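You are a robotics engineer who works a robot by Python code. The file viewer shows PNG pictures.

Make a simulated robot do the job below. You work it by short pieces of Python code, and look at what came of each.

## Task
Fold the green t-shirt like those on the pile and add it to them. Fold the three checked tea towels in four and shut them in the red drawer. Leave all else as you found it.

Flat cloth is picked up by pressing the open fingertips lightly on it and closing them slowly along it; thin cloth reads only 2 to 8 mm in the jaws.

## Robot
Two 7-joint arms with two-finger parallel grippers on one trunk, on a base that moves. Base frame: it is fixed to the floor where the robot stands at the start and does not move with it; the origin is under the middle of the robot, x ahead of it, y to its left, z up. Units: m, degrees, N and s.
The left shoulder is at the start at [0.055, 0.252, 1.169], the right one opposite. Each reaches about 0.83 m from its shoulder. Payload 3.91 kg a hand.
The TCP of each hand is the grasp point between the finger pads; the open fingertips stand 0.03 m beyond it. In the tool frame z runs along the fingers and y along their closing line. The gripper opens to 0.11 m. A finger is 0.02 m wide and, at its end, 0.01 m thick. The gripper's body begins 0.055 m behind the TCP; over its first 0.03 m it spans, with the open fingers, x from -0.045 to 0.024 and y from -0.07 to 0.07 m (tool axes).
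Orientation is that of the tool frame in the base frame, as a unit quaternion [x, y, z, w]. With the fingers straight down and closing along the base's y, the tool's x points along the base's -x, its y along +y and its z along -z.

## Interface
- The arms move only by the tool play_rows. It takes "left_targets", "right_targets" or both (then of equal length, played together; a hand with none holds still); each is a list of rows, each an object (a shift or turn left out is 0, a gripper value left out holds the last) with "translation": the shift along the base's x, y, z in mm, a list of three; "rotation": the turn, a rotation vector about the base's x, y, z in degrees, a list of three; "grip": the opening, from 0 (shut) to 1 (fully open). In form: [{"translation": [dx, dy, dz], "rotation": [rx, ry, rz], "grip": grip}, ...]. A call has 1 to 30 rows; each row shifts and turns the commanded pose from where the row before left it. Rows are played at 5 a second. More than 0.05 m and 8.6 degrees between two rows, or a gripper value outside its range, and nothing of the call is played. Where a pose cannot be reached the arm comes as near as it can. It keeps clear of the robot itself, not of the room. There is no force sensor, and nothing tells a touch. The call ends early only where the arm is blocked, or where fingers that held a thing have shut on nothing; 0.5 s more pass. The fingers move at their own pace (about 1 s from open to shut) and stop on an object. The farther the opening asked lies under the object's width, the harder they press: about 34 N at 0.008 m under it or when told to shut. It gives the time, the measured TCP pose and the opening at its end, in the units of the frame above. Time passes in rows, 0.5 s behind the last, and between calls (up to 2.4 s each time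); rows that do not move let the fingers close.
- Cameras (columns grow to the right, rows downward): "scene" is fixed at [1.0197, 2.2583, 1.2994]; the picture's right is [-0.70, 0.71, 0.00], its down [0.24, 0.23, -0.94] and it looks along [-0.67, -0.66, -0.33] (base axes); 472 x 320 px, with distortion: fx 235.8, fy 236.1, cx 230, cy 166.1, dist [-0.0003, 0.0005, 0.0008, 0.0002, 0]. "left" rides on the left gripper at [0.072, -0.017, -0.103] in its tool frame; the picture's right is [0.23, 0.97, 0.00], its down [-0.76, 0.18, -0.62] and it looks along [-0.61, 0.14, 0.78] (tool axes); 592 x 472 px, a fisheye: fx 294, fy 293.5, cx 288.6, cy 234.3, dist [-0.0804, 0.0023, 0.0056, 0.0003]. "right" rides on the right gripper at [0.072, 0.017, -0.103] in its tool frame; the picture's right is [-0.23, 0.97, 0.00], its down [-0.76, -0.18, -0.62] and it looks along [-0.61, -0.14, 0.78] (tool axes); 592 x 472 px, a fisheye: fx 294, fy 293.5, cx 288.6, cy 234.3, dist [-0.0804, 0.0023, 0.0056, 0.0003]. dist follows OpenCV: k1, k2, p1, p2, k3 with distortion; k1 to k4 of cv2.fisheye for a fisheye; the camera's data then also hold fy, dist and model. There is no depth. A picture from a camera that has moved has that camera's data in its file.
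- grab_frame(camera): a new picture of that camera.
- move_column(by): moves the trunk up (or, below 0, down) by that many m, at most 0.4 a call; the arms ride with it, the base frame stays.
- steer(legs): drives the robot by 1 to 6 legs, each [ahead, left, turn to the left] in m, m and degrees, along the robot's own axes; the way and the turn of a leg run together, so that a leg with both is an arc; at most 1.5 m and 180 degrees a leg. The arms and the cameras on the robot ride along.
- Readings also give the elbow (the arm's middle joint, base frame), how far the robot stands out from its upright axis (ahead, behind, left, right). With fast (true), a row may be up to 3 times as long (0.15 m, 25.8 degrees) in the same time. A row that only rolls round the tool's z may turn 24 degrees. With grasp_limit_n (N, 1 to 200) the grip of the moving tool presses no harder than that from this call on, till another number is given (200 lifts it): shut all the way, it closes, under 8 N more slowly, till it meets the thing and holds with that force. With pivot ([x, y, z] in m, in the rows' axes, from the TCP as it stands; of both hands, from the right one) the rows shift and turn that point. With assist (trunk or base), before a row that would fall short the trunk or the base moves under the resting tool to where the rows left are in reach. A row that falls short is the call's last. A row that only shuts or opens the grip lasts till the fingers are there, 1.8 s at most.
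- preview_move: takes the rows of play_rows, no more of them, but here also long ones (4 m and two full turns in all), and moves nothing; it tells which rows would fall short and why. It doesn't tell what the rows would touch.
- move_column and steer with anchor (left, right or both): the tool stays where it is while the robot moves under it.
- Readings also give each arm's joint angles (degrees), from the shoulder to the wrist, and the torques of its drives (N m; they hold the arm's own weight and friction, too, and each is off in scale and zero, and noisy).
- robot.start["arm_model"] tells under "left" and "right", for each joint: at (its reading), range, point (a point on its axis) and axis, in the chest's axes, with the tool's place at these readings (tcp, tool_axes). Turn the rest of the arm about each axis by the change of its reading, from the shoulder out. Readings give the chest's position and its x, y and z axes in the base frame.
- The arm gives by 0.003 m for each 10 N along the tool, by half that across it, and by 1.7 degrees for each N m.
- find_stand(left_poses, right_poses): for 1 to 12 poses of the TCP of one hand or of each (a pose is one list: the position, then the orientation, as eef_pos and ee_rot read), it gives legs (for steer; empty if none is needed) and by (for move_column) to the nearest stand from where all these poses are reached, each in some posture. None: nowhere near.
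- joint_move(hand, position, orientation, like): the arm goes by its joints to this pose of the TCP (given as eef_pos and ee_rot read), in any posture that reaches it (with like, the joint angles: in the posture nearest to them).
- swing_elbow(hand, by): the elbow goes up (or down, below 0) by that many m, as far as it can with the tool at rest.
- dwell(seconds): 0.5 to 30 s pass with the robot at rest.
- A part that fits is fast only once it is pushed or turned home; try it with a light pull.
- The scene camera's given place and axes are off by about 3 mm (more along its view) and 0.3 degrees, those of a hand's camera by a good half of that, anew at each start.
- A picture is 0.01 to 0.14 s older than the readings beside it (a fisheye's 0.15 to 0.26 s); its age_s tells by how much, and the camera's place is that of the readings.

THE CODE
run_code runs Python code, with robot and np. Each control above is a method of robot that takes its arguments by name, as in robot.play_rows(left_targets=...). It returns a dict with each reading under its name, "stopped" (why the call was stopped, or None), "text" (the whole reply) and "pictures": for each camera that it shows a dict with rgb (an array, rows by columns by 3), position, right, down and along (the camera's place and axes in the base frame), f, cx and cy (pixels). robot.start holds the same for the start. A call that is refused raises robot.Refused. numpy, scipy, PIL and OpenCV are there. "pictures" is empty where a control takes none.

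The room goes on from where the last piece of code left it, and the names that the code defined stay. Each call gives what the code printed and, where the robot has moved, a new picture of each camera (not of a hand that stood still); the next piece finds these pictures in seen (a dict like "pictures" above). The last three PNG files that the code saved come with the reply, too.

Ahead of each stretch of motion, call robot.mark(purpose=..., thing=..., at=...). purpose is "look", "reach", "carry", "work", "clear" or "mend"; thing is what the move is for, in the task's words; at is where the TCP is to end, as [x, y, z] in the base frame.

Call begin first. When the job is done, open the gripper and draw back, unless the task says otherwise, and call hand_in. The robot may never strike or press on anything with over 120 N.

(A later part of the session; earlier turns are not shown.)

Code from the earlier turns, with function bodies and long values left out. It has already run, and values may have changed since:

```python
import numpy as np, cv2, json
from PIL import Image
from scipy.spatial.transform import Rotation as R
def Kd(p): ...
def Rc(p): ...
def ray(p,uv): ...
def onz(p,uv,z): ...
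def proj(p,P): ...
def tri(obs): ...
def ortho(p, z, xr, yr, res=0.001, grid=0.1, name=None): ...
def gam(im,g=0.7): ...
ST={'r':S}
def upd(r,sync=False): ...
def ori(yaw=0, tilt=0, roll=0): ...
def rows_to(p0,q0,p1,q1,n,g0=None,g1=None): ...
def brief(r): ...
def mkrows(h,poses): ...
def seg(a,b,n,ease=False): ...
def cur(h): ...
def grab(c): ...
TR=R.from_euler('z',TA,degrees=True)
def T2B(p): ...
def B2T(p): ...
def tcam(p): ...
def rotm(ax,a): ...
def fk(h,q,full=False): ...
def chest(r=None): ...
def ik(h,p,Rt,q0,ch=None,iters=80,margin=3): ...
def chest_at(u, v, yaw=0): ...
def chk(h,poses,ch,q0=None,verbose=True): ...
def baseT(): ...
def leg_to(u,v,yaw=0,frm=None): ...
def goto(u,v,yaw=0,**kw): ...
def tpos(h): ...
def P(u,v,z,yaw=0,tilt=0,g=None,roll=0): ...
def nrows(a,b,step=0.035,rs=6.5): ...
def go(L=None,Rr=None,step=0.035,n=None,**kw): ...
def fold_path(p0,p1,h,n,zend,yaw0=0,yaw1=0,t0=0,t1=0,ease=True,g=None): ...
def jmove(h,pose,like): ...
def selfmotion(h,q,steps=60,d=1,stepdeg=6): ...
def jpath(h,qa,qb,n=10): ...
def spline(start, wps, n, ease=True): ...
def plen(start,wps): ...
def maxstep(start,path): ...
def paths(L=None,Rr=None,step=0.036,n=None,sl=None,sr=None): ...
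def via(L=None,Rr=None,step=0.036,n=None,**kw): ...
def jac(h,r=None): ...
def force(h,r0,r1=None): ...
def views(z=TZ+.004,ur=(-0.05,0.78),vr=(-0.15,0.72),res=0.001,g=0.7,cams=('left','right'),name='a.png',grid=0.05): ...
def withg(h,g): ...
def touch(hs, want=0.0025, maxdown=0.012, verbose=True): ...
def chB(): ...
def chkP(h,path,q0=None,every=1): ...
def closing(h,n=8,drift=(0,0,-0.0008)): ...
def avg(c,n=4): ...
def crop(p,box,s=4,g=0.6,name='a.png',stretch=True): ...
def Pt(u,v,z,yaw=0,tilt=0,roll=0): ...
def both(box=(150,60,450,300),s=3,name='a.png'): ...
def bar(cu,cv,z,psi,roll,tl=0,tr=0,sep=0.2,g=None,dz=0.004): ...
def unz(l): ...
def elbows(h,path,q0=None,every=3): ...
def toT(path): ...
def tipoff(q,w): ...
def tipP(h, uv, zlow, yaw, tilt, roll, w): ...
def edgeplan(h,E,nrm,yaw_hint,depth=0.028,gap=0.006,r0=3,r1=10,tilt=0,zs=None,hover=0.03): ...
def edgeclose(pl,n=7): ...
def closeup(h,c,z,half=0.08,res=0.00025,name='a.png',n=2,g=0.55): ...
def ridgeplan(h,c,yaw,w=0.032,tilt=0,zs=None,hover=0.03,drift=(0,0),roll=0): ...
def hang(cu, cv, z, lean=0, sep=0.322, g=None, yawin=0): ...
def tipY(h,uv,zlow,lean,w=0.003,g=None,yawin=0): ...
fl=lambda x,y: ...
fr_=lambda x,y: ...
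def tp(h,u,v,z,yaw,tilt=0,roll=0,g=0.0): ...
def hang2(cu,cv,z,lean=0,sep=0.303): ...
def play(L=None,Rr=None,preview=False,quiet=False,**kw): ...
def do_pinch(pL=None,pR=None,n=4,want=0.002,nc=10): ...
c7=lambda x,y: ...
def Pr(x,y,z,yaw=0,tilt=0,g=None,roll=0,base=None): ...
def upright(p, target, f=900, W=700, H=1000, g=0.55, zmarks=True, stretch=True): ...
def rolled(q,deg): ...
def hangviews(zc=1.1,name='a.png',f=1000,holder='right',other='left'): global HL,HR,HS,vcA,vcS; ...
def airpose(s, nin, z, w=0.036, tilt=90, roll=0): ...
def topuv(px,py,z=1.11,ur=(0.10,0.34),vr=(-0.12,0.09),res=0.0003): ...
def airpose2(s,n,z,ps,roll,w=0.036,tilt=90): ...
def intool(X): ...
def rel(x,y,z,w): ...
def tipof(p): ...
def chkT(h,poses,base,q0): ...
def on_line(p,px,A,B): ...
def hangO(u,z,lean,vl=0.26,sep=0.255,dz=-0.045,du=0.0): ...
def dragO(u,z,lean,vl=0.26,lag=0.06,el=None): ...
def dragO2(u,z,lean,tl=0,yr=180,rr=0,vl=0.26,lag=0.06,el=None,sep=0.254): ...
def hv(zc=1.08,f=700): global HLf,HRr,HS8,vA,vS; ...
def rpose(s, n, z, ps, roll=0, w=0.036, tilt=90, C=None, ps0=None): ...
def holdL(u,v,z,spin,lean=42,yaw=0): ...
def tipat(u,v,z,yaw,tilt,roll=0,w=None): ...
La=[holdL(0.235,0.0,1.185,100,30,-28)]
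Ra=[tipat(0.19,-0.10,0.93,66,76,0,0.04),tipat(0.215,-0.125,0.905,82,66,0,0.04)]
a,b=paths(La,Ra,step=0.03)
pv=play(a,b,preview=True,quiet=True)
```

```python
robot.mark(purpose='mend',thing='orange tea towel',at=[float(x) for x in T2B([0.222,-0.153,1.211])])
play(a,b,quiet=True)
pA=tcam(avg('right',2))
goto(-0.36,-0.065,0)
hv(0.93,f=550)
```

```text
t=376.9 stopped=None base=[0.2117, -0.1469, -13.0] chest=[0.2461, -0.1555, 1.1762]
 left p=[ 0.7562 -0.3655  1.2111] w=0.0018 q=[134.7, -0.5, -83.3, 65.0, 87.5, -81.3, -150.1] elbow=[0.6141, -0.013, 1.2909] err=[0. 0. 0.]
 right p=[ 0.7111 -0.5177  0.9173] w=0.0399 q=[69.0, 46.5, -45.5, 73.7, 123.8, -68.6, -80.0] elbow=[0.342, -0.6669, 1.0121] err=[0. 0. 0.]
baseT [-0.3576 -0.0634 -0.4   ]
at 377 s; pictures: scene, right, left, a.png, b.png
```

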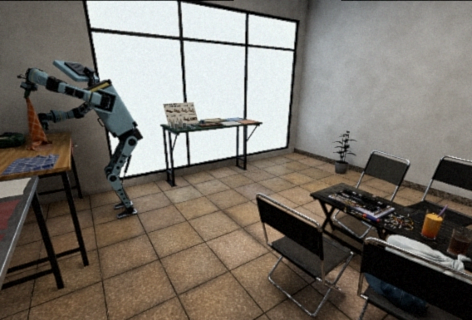

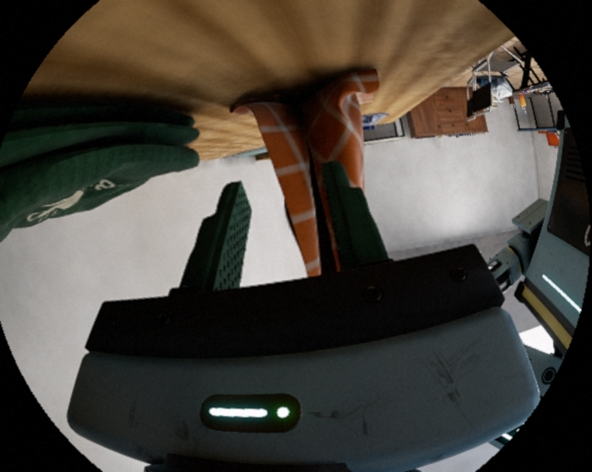

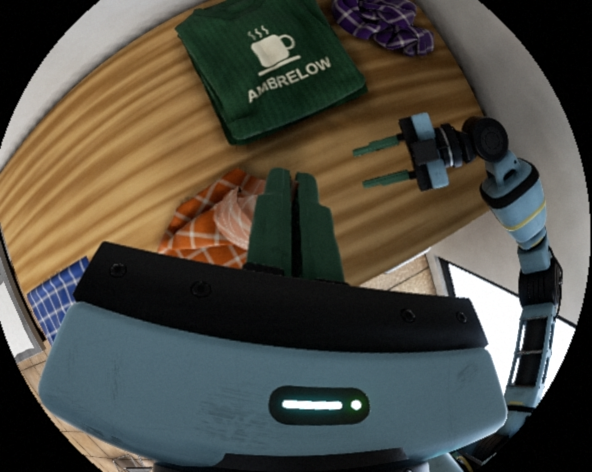

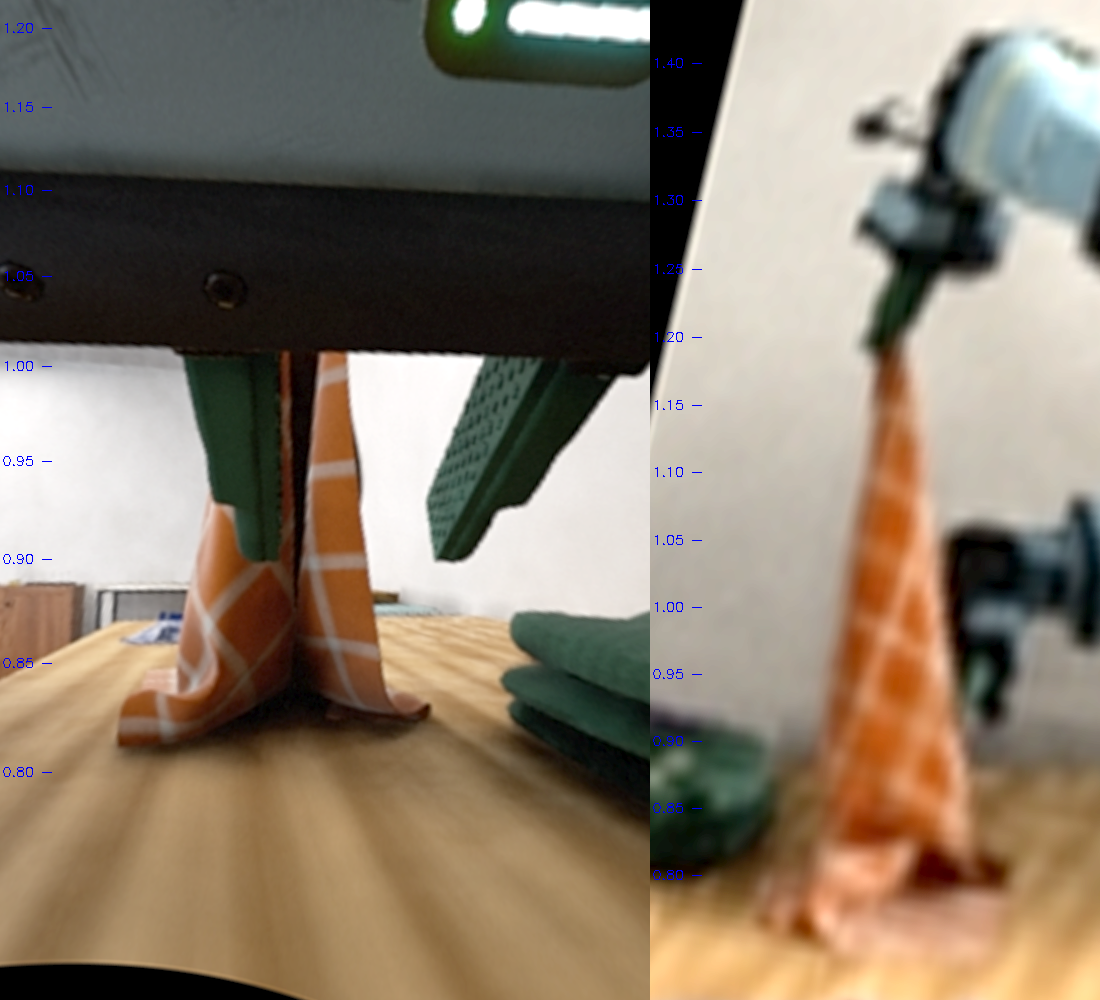

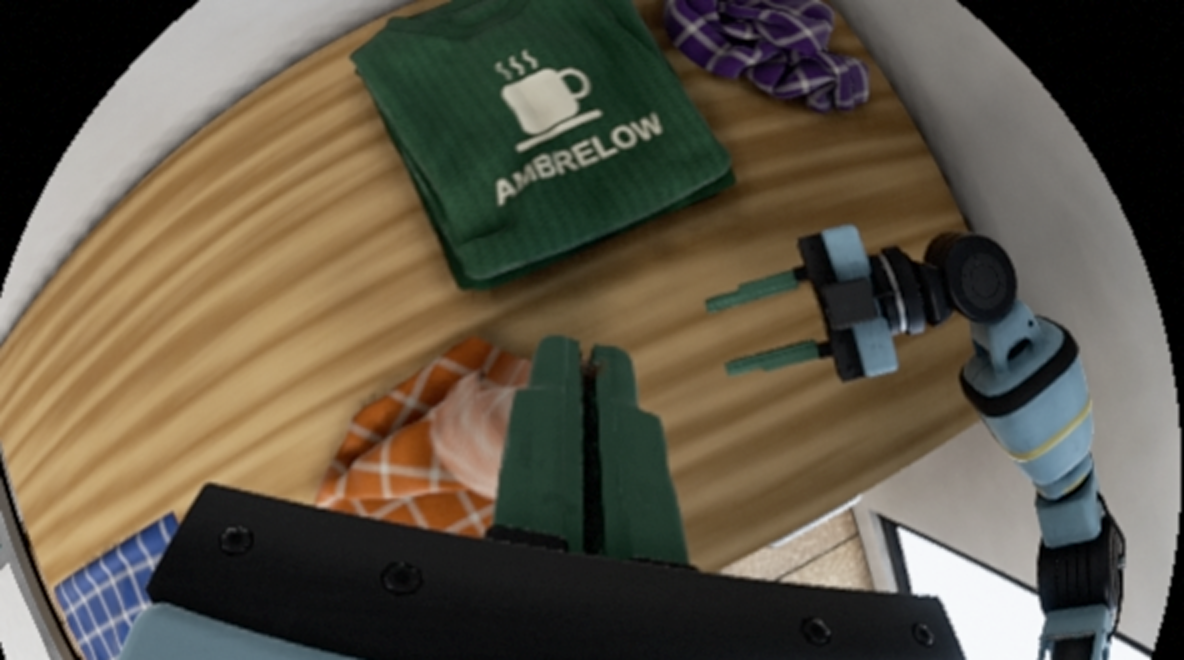

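```python
HRr=tcam(avg('right',8)); r_,vA=upright(HRr,[0.235,-0.12,0.87],f=1500,W=1000,H=900,g=0.5); Image.fromarray(r_).save('a.png')
HLf=tcam(avg('left',6)); Image.fromarray(gam(ortho(HLf,0.805,(0.05,0.40),(-0.2,0.2),0.0005,0.05),0.7)).save('b.png')
r2,vB=upright(pA,[0.235,0.02,0.87],f=1100,W=800,H=800,g=0.5); Image.fromarray(r2).save('c.png')
print(HRr['position'],tipof(cur('left')))
```

```text
[ 0.1759 -0.4342  0.8943] [ 0.2347 -0.165   1.1851]
at 378 s; pictures: a.png, b.png, c.png
```

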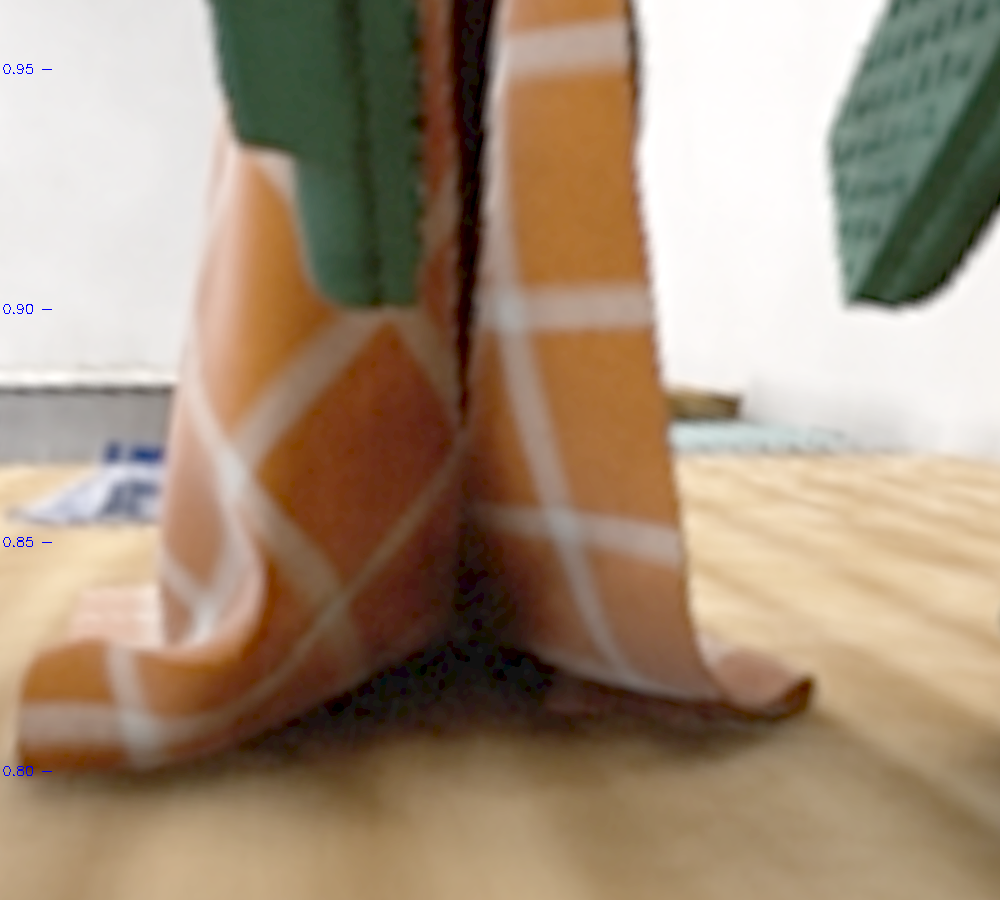

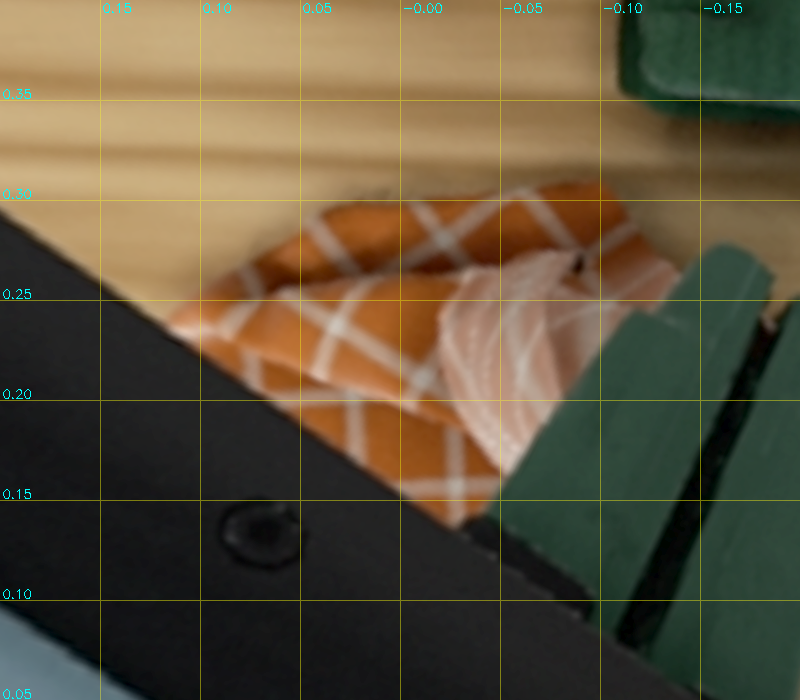

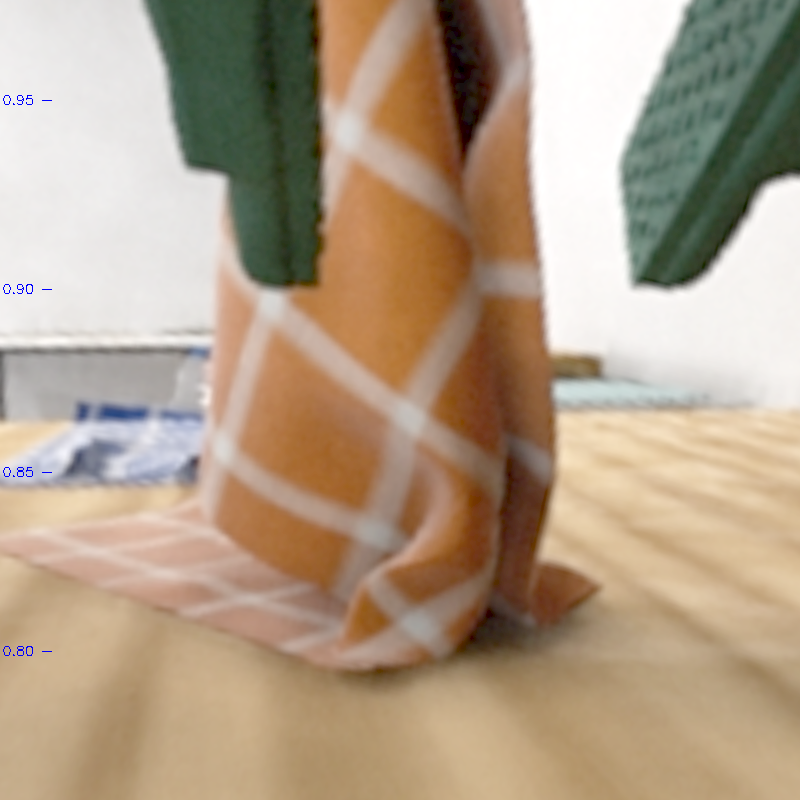

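```python
print(HLf['position'])
for px in [(580,263),(570,250),(520,252),(440,310),(680,270)]:
    uv=proj(HLf,[0.40-px[1]*0.0005,0.2-px[0]*0.0005,0.805])[0]; print(px,[onz(HLf,uv,z)[0].round(3) for z in (0.84,0.89,0.93)])
for px in [(652,305),(682,545),(640,60)]:
    dd=ray(vA,px)[0];o=vA['position']; print(px,[(o+dd*(v-o[1])/dd[1]).round(3) for v in (-0.16,-0.14,-0.12,-0.10)])
C1=np.array([0.268,-0.105,0.89])
W=[rpose(-0.085,-0.012,0.905,100,tilt=60,w=0.04)]; Wf=rpose(0.03,0.015,0.88,105,tilt=58,w=0.04)
a,b=paths(None,W+[Wf]); elbows('right',b,every=2)
pv=play(None,b,preview=True,quiet=True)
```

```text
[ 0.2337 -0.1579  1.3384]
(580, 263) [array([ 0.266, -0.094,  0.84 ]), array([ 0.263, -0.101,  0.89 ]), array([ 0.26 , -0.106,  0.93 ])]
(570, 250) [array([ 0.272, -0.09 ,  0.84 ]), array([ 0.268, -0.097,  0.89 ]), array([ 0.265, -0.102,  0.93 ])]
(520, 252) [array([ 0.271, -0.066,  0.84 ]), array([ 0.268, -0.076,  0.89 ]), array([ 0.265, -0.083,  0.93 ])]
(440, 310) [array([ 0.244, -0.029,  0.84 ]), array([ 0.243, -0.042,  0.89 ]), array([ 0.242, -0.052,  0.93 ])]
(680, 270) [array([ 0.263, -0.141,  0.84 ]), array([ 0.26 , -0.143,  0.89 ]), array([ 0.258, -0.144,  0.93 ])]
(652, 305) [array([ 0.257, -0.16 ,  0.9  ]), array([ 0.263, -0.14 ,  0.901]), array([ 0.268, -0.12 ,  0.901]), array([ 0.274, -0.1  ,  0.901])]
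(682, 545) [array([ 0.263, -0.16 ,  0.854]), array([ 0.269, -0.14 ,  0.851]), array([ 0.276, -0.12 ,  0.848]), array([ 0.282, -0.1  ,  0.846])]
(640, 60) [array([ 0.254, -0.16 ,  0.946]), array([ 0.26 , -0.14 ,  0.949]), array([ 0.265, -0.12 ,  0.953]), array([ 0.271, -0.1  ,  0.957])]
right 1 [ 0.24  -0.302  0.918] [ 75.  40. -48.  63. 122. -74. -83.] 0.1mm elbow [-0.083 -0.514  1.016]
right 3 [ 0.305 -0.25   0.92 ] [  96.   13.  -53.   11.  116.  -91. -104.] 2.9mm elbow [ 0.015 -0.369  1.086]
right 5 [ 0.314 -0.189  0.918] [  99.    5.  -58.    7.  116.  -92. -105.] 21.1mm elbow [ 0.022 -0.323  1.097]
right 7 [ 0.287 -0.122  0.903] [  96.    1.  -60.   11.  115.  -88. -103.] 7.1mm elbow [ 0.018 -0.298  1.083]
right 8 [ 0.272 -0.099  0.896] [  96.   -1.  -60.   11.  115.  -87. -103.] 1.1mm elbow [ 0.016 -0.285  1.079]
PREVIEW right hand would fall short: row 3, 4 (row 3: the arm is stretched; short by 0.005 m and 1.0 degrees; another posture of the arm reaches the last pose; with assist the robot looks for a place from which the rows are in reach)
at 378 s; pictures: scene
```

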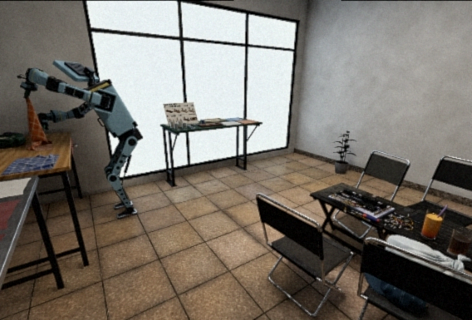

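```python
robot.mark(purpose='reach',thing='orange tea towel',at=[float(x) for x in Wf[0]])
goto(-0.288,-0.065,0,anchor='left')
W=[rpose(-0.085,-0.014,0.905,98,tilt=60,w=0.04)]
pv=via(None,W+[Wf],preview=True,quiet=True)
if 'every row' in pv['text']:
    via(None,W,step=0.03)
vA0=vA
HRr=tcam(avg('right',8)); r_,vA=upright(HRr,C1,f=1000,W=800,H=800,g=0.5)
HLf=tcam(avg('left',6)); Image.fromarray(np.hstack([r_,gam(ortho(HLf,0.89,(0.14,0.38),(-0.25,0.0),0.0003,0.02),0.7)[:800]])).save('a.png')
```

```text
t=379.9 stopped=None base=[0.2803, -0.1619, -12.5] chest=[0.3131, -0.1699, 1.1763]
 left p=[ 0.7555 -0.3632  1.2118] w=0.0018 q=[136.0, 3.6, -81.2, 82.2, 87.4, -84.5, -137.2] elbow=[0.684, -0.003, 1.3] err=[0. 0. 0.]
 right p=[ 0.7805 -0.5293  0.918 ] w=0.0399 q=[69.1, 46.5, -45.5, 73.7, 123.8, -68.6, -80.0] elbow=[0.412, -0.6821, 1.012] err=[0. 0. 0.]
baseT [-0.2874 -0.0631  0.1   ]
PREVIEW every row is in reach
t=381.3 stopped=None base=[0.2805, -0.1619, -12.5] chest=[0.3136, -0.1703, 1.1763]
 left p=[ 0.7559 -0.3637  1.2115] w=0.0018 q=[136.0, 3.6, -81.3, 82.2, 87.4, -84.5, -137.2] elbow=[0.684, -0.003, 1.3] err=[ 0.4 -0.5 -0.3]
 right p=[ 0.8378 -0.4377  0.9205] w=0.0399 q=[83.2, 26.9, -52.5, 54.2, 114.8, -81.7, -84.2] elbow=[0.517, -0.606, 1.028] err=[-0.3 -0.4  0.5]
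at 381 s; pictures: scene, right, a.png
```

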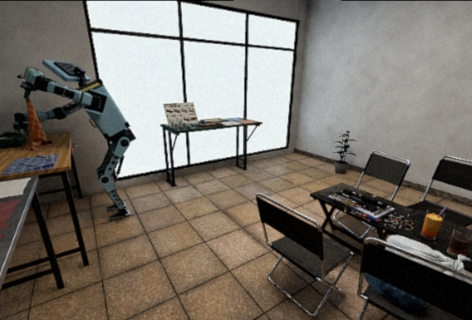

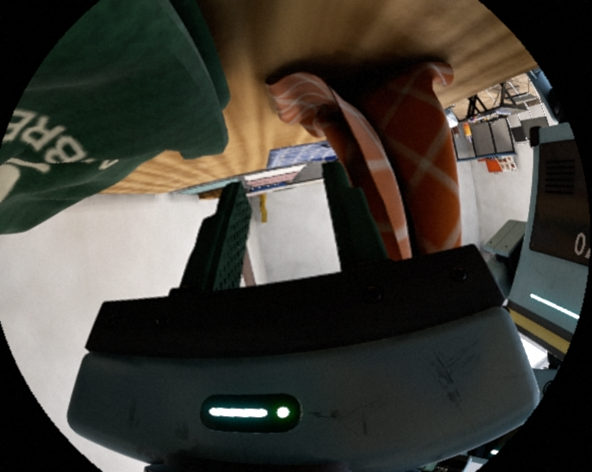

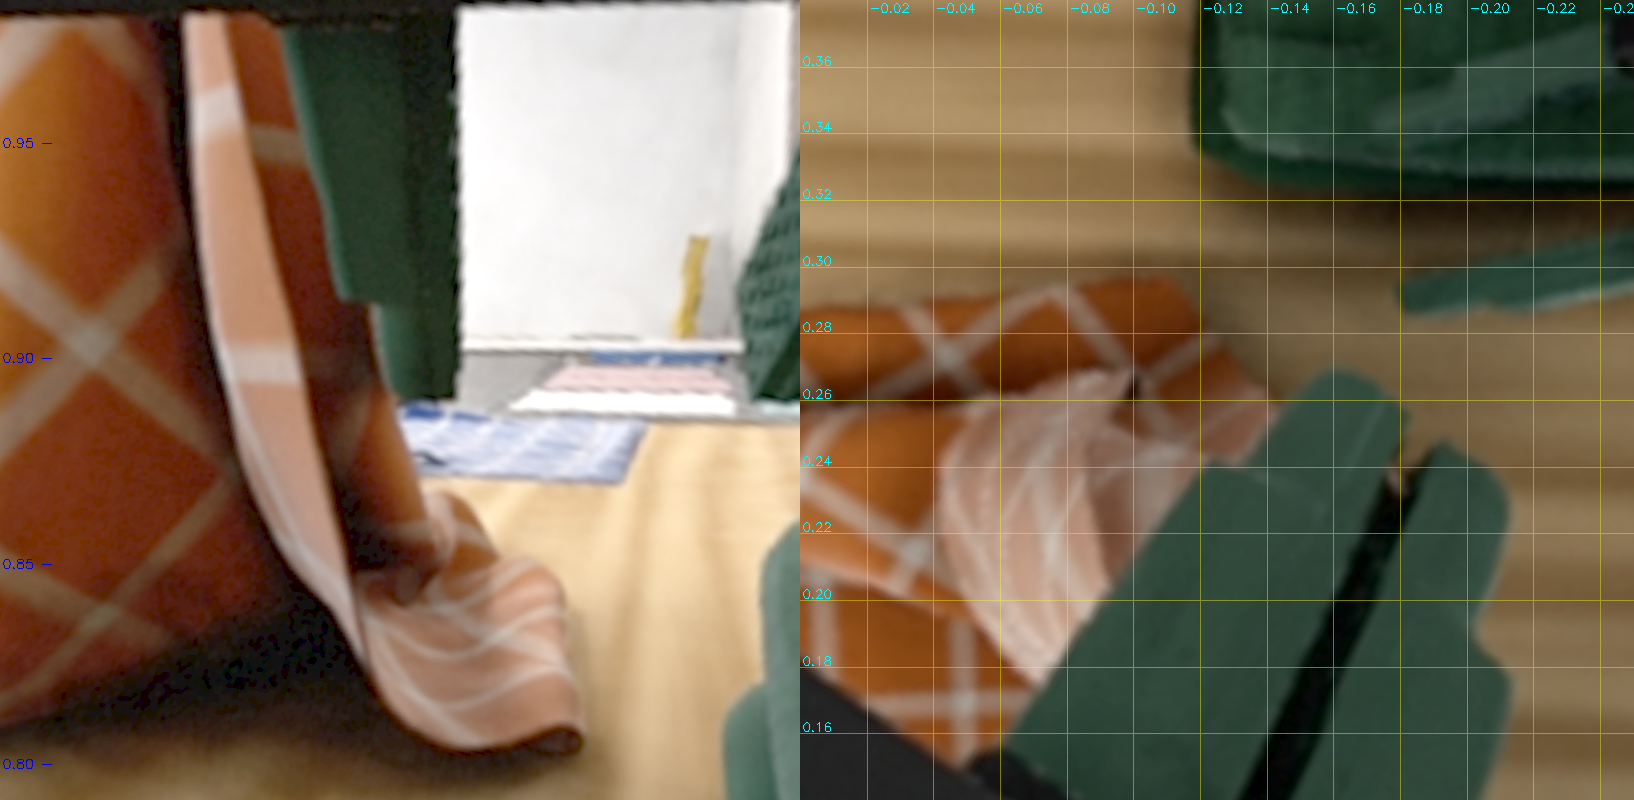

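```python
play(None,[withg('right',0.075)],quiet=True)
HRr=tcam(avg('right',10)); r_,vA=upright(HRr,C1,f=1600,W=800,H=900,g=0.45)
Image.fromarray(r_).save('a.png'); print(HRr['position'])
```

```text
[ 0.3179 -0.3369  0.9099]
at 382 s; pictures: scene, right, a.png
```

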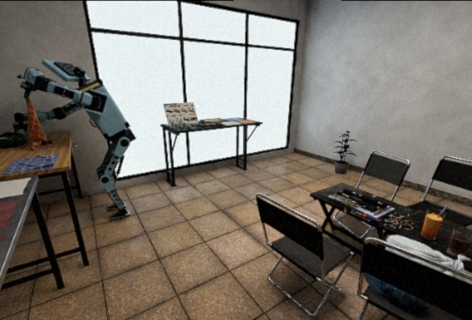

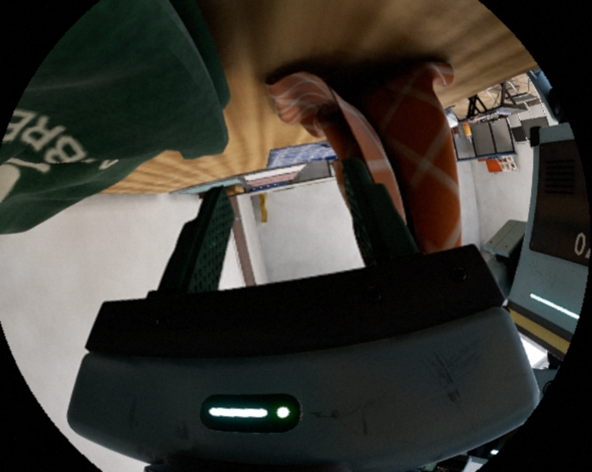

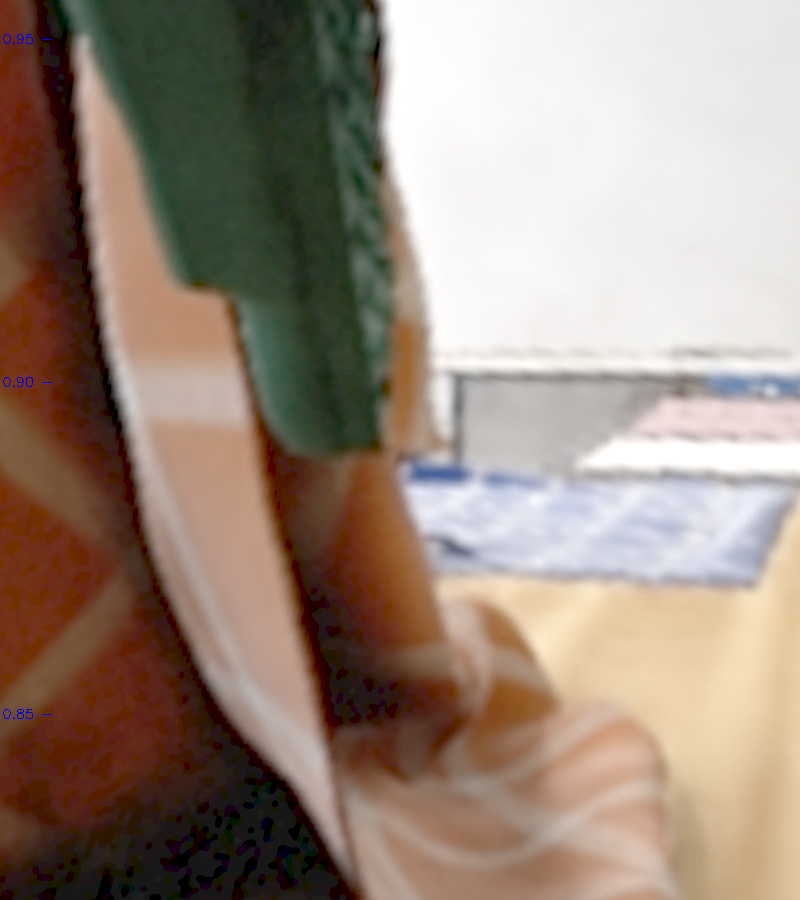

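```python
C1=np.array([0.268,-0.098,0.89])
W=[rpose(-0.05,-0.016,0.885,96,tilt=60,w=0.045,ps0=90),rpose(-0.026,-0.012,0.875,94,tilt=62,w=0.04,ps0=90),rpose(-0.008,0.010,0.873,92,tilt=62,w=0.04,ps0=90,roll=10)]
print([tipof(w).round(3) for w in W])
via(None,W,n=8)
def look1(c=None,f=1400):
    global HRr,HLf,vA
    c=C1 if c is None else c
    HRr=tcam(avg('right',8)); r_,vA=upright(HRr,c,f=f,W=800,H=800,g=0.45)
    HLf=tcam(avg('left',6)); Image.fromarray(np.hstack([r_,gam(ortho(HLf,c[2],(c[0]-0.08,c[0]+0.08),(c[1]-0.08,c[1]+0.08),0.0002,0.02),0.7)[:800]])).save('a.png')
look1(f=1000)
```

```text
[array([ 0.306, -0.146,  0.885]), array([ 0.3  , -0.123,  0.875]), array([ 0.278, -0.107,  0.87 ])]
t=383.9 stopped=None base=[0.2805, -0.1619, -12.5] chest=[0.3135, -0.1701, 1.1767]
 left p=[ 0.7562 -0.3637  1.2116] w=0.0018 q=[135.9, 3.6, -81.3, 82.2, 87.4, -84.4, -137.2] elbow=[0.684, -0.003, 1.3] err=[ 0.7 -0.5 -0.2]
 right p=[ 0.8177 -0.3538  0.883 ] w=0.0408 q=[74.7, 27.7, -56.3, 71.0, 112.6, -63.0, -64.4] elbow=[0.491, -0.604, 0.9901] err=[ 0.3  0.2 -1. ]
at 384 s; pictures: scene, right, a.png
```

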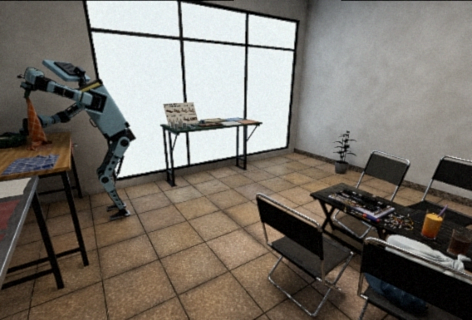

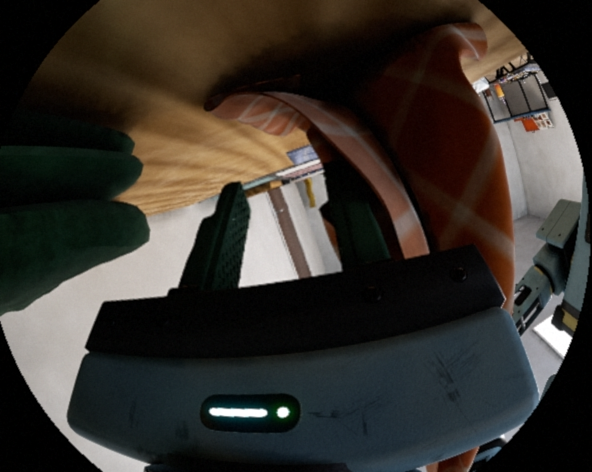

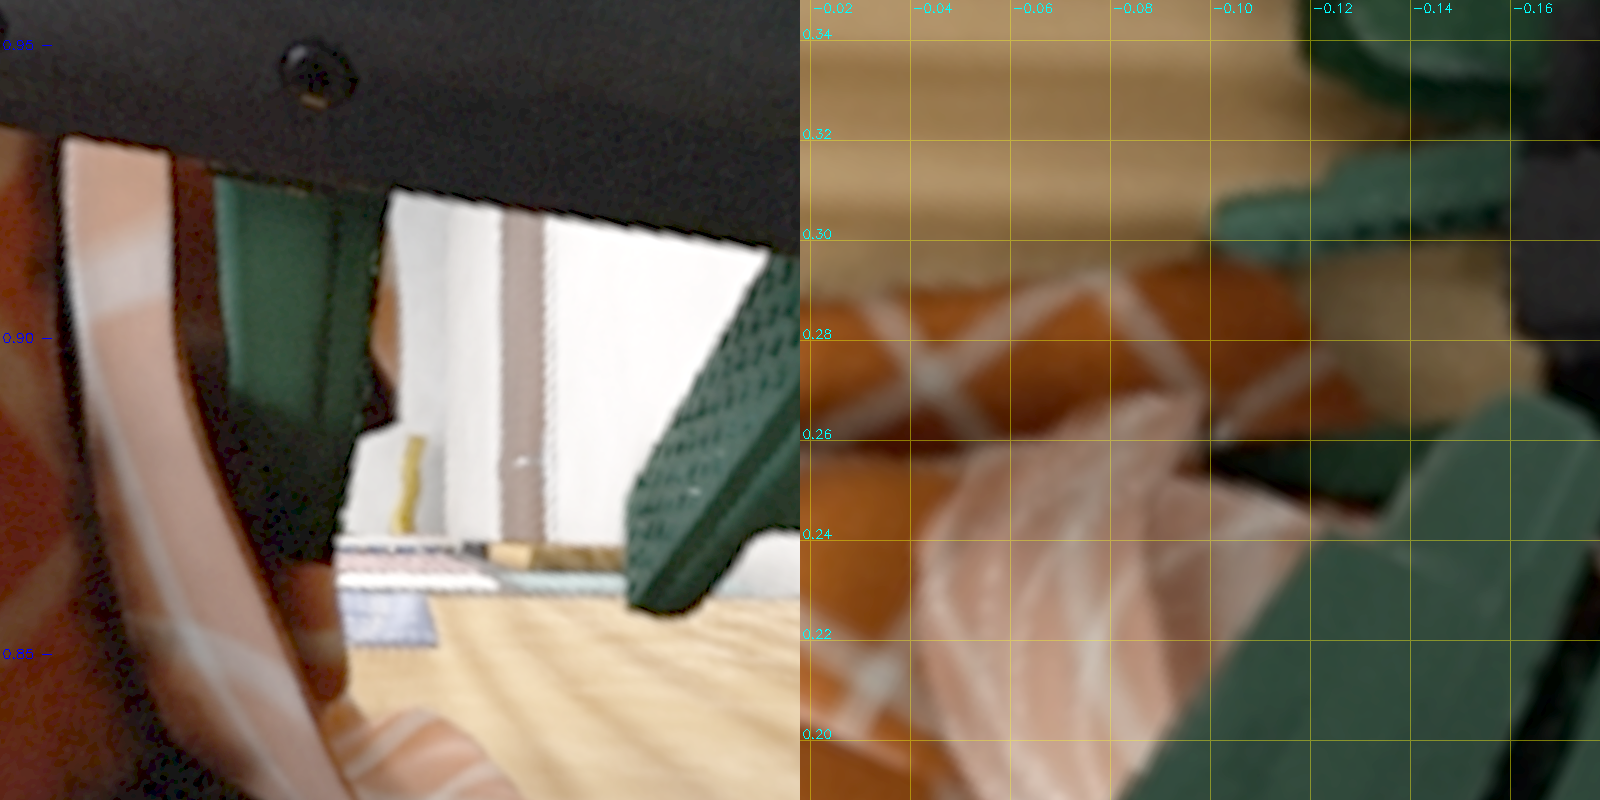

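```python
W=[rpose(0.002,0.012,0.872,92,tilt=64,w=0.038,ps0=90,roll=-14),rpose(0.020,0.012,0.875,92,tilt=68,w=0.036,ps0=90,roll=-26)]
via(None,W,n=7)
look1(f=1000)
crop(HRr,(220,120,400,290),5,name='b.png',g=0.45)
```

```text
t=385.9 stopped=None base=[0.2805, -0.1619, -12.5] chest=[0.3138, -0.1701, 1.1759]
 left p=[ 0.7562 -0.3637  1.2117] w=0.0018 q=[136.1, 3.6, -81.2, 82.2, 87.5, -84.5, -137.3] elbow=[0.684, -0.003, 1.3] err=[ 0.7 -0.5 -0.1]
 right p=[ 0.8194 -0.3228  0.8937] w=0.0348 q=[71.4, 23.9, -51.3, 71.5, 112.1, -62.3, -100.8] elbow=[0.492, -0.5842, 0.9709] err=[ 0.8 -0.4  0.1]
at 386 s; pictures: scene, right, a.png, b.png
```

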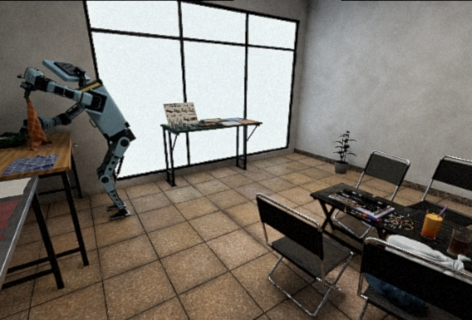

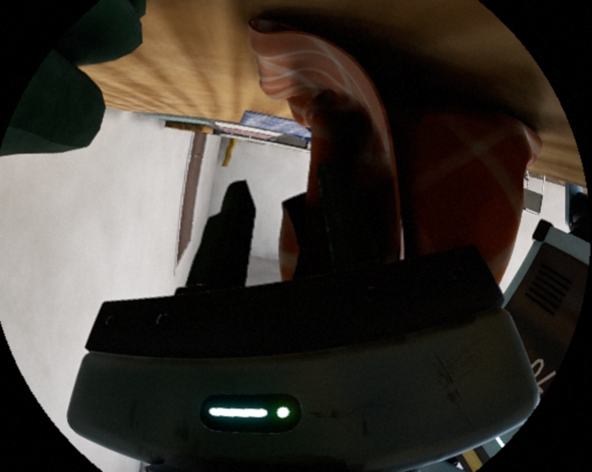

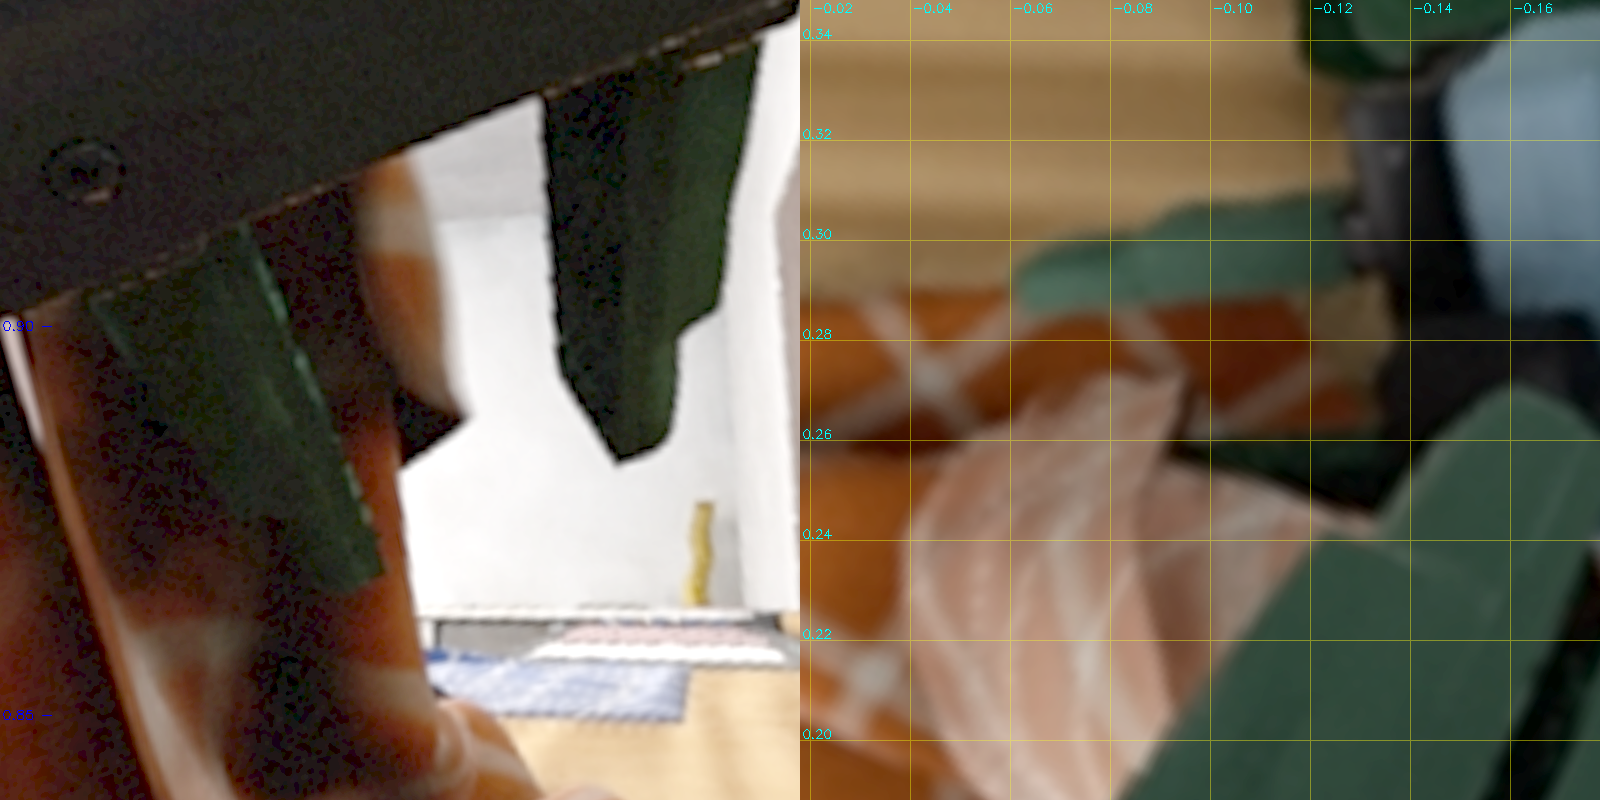

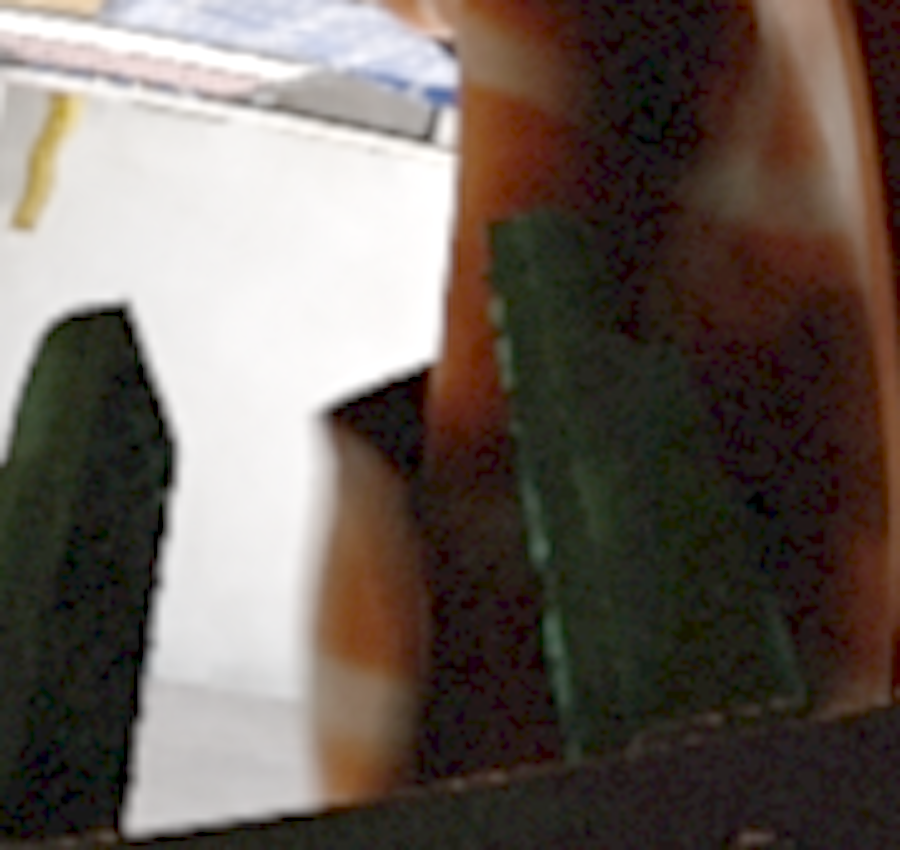

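```python
p=np.array(ST['r']['right_eef_pos']);q=R.from_quat(ST['r']['right_ee_rot'])
def intool(X): return q.inv().apply(T2B(X)-p)
def topuv(px,py,c=C1): return proj(HLf,[c[0]+0.08-py*0.0002,c[1]+0.08-(px-800)*0.0002,c[2]])[0]
t=B2T(p+q.apply([-0.01,-0.0174,0.03])); sn=onz(HLf,topuv(1018,305),t[2])[0]; off=t-sn; print('off',off.round(4))
H2=dict(HLf); H2['position']=np.array(HLf['position'])+off
for px in [(467,417),(430,397),(410,385),(395,370),(375,320),(360,250)]:
    X,e=tri([(vA,px),(H2,topuv(1187,370))]); print(px,X.round(4),np.round(e,4),intool(X).round(4))
X,e=tri([(vA,(467,417)),(H2,topuv(1115,372))]); print('bulge',X.round(4),np.round(e,4),intool(X).round(4))
Hq=tcam(avg('right',24)); im=crop(Hq,(260,170,350,285),9,name=None,g=0.35); Image.fromarray(im).save('a.png')
```

```text
off [-0.0022 -0.0048  0.    ]
(467, 417) [ 0.2746 -0.0994  0.887 ] [0.0025 0.0025] [0.0049 0.0015 0.0054]
(430, 397) [ 0.2721 -0.1001  0.8898] [0.0003 0.0003] [0.0016 0.0027 0.0038]
(410, 385) [ 0.2708 -0.1006  0.8915] [0.0009 0.0009] [-0.0002  0.0033  0.0027]
(395, 370) [ 0.2698 -0.101   0.8936] [0.0017 0.0017] [-0.0022  0.0034  0.0016]
(375, 320) [ 0.2683 -0.1022  0.9001] [0.0027 0.0027] [-0.008   0.0023 -0.0019]
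(360, 250) [ 0.267  -0.1036  0.9093] [0.0031 0.0031] [-0.0157 -0.0001 -0.0066]
bulge [ 0.2732 -0.0854  0.8895] [0.0018 0.0018] [-0.0022 -0.0011  0.0174]
at 386 s; pictures: a.png
```

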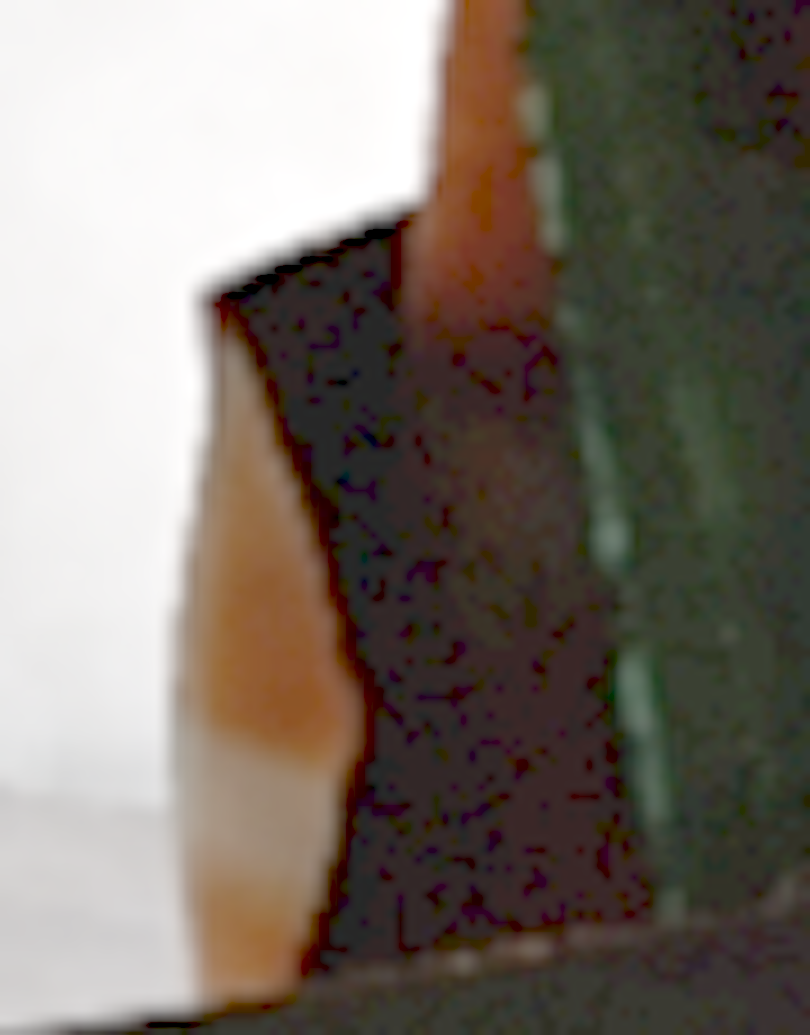

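```python
p0,q0,g0=cur('right')
def rel(x,y,z,w): return (p0+q0.apply([x,y,z]),q0,w/0.11)
Rr=[rel(-0.004,0.0,0.001,0.033),rel(-0.007,0.0,0.002,0.026),rel(-0.008,0.0,0.003,0.018),rel(-0.008,0,0.003,0.010),rel(-0.008,0,0.003,0.003),rel(-0.008,0,0.003,0.0),rel(-0.008,0,0.003,0.0)]
play(None,Rr)
look1(f=1000)
crop(HRr,(220,120,400,290),5,name='b.png',g=0.45)
```

```text
t=389.3 stopped=None base=[0.2805, -0.1619, -12.5] chest=[0.3138, -0.1701, 1.1759]
 left p=[ 0.7562 -0.3637  1.2117] w=0.0018 q=[136.1, 3.6, -81.2, 82.2, 87.5, -84.5, -137.3] elbow=[0.684, -0.003, 1.3] err=[ 0.7 -0.5 -0.1]
 right p=[ 0.8164 -0.3164  0.8993] w=0.0018 q=[71.4, 24.2, -51.5, 73.6, 111.4, -61.5, -98.8] elbow=[0.491, -0.585, 0.9708] err=[ 0.2 -0.   0.2]
at 389 s; pictures: scene, right, a.png, b.png
```

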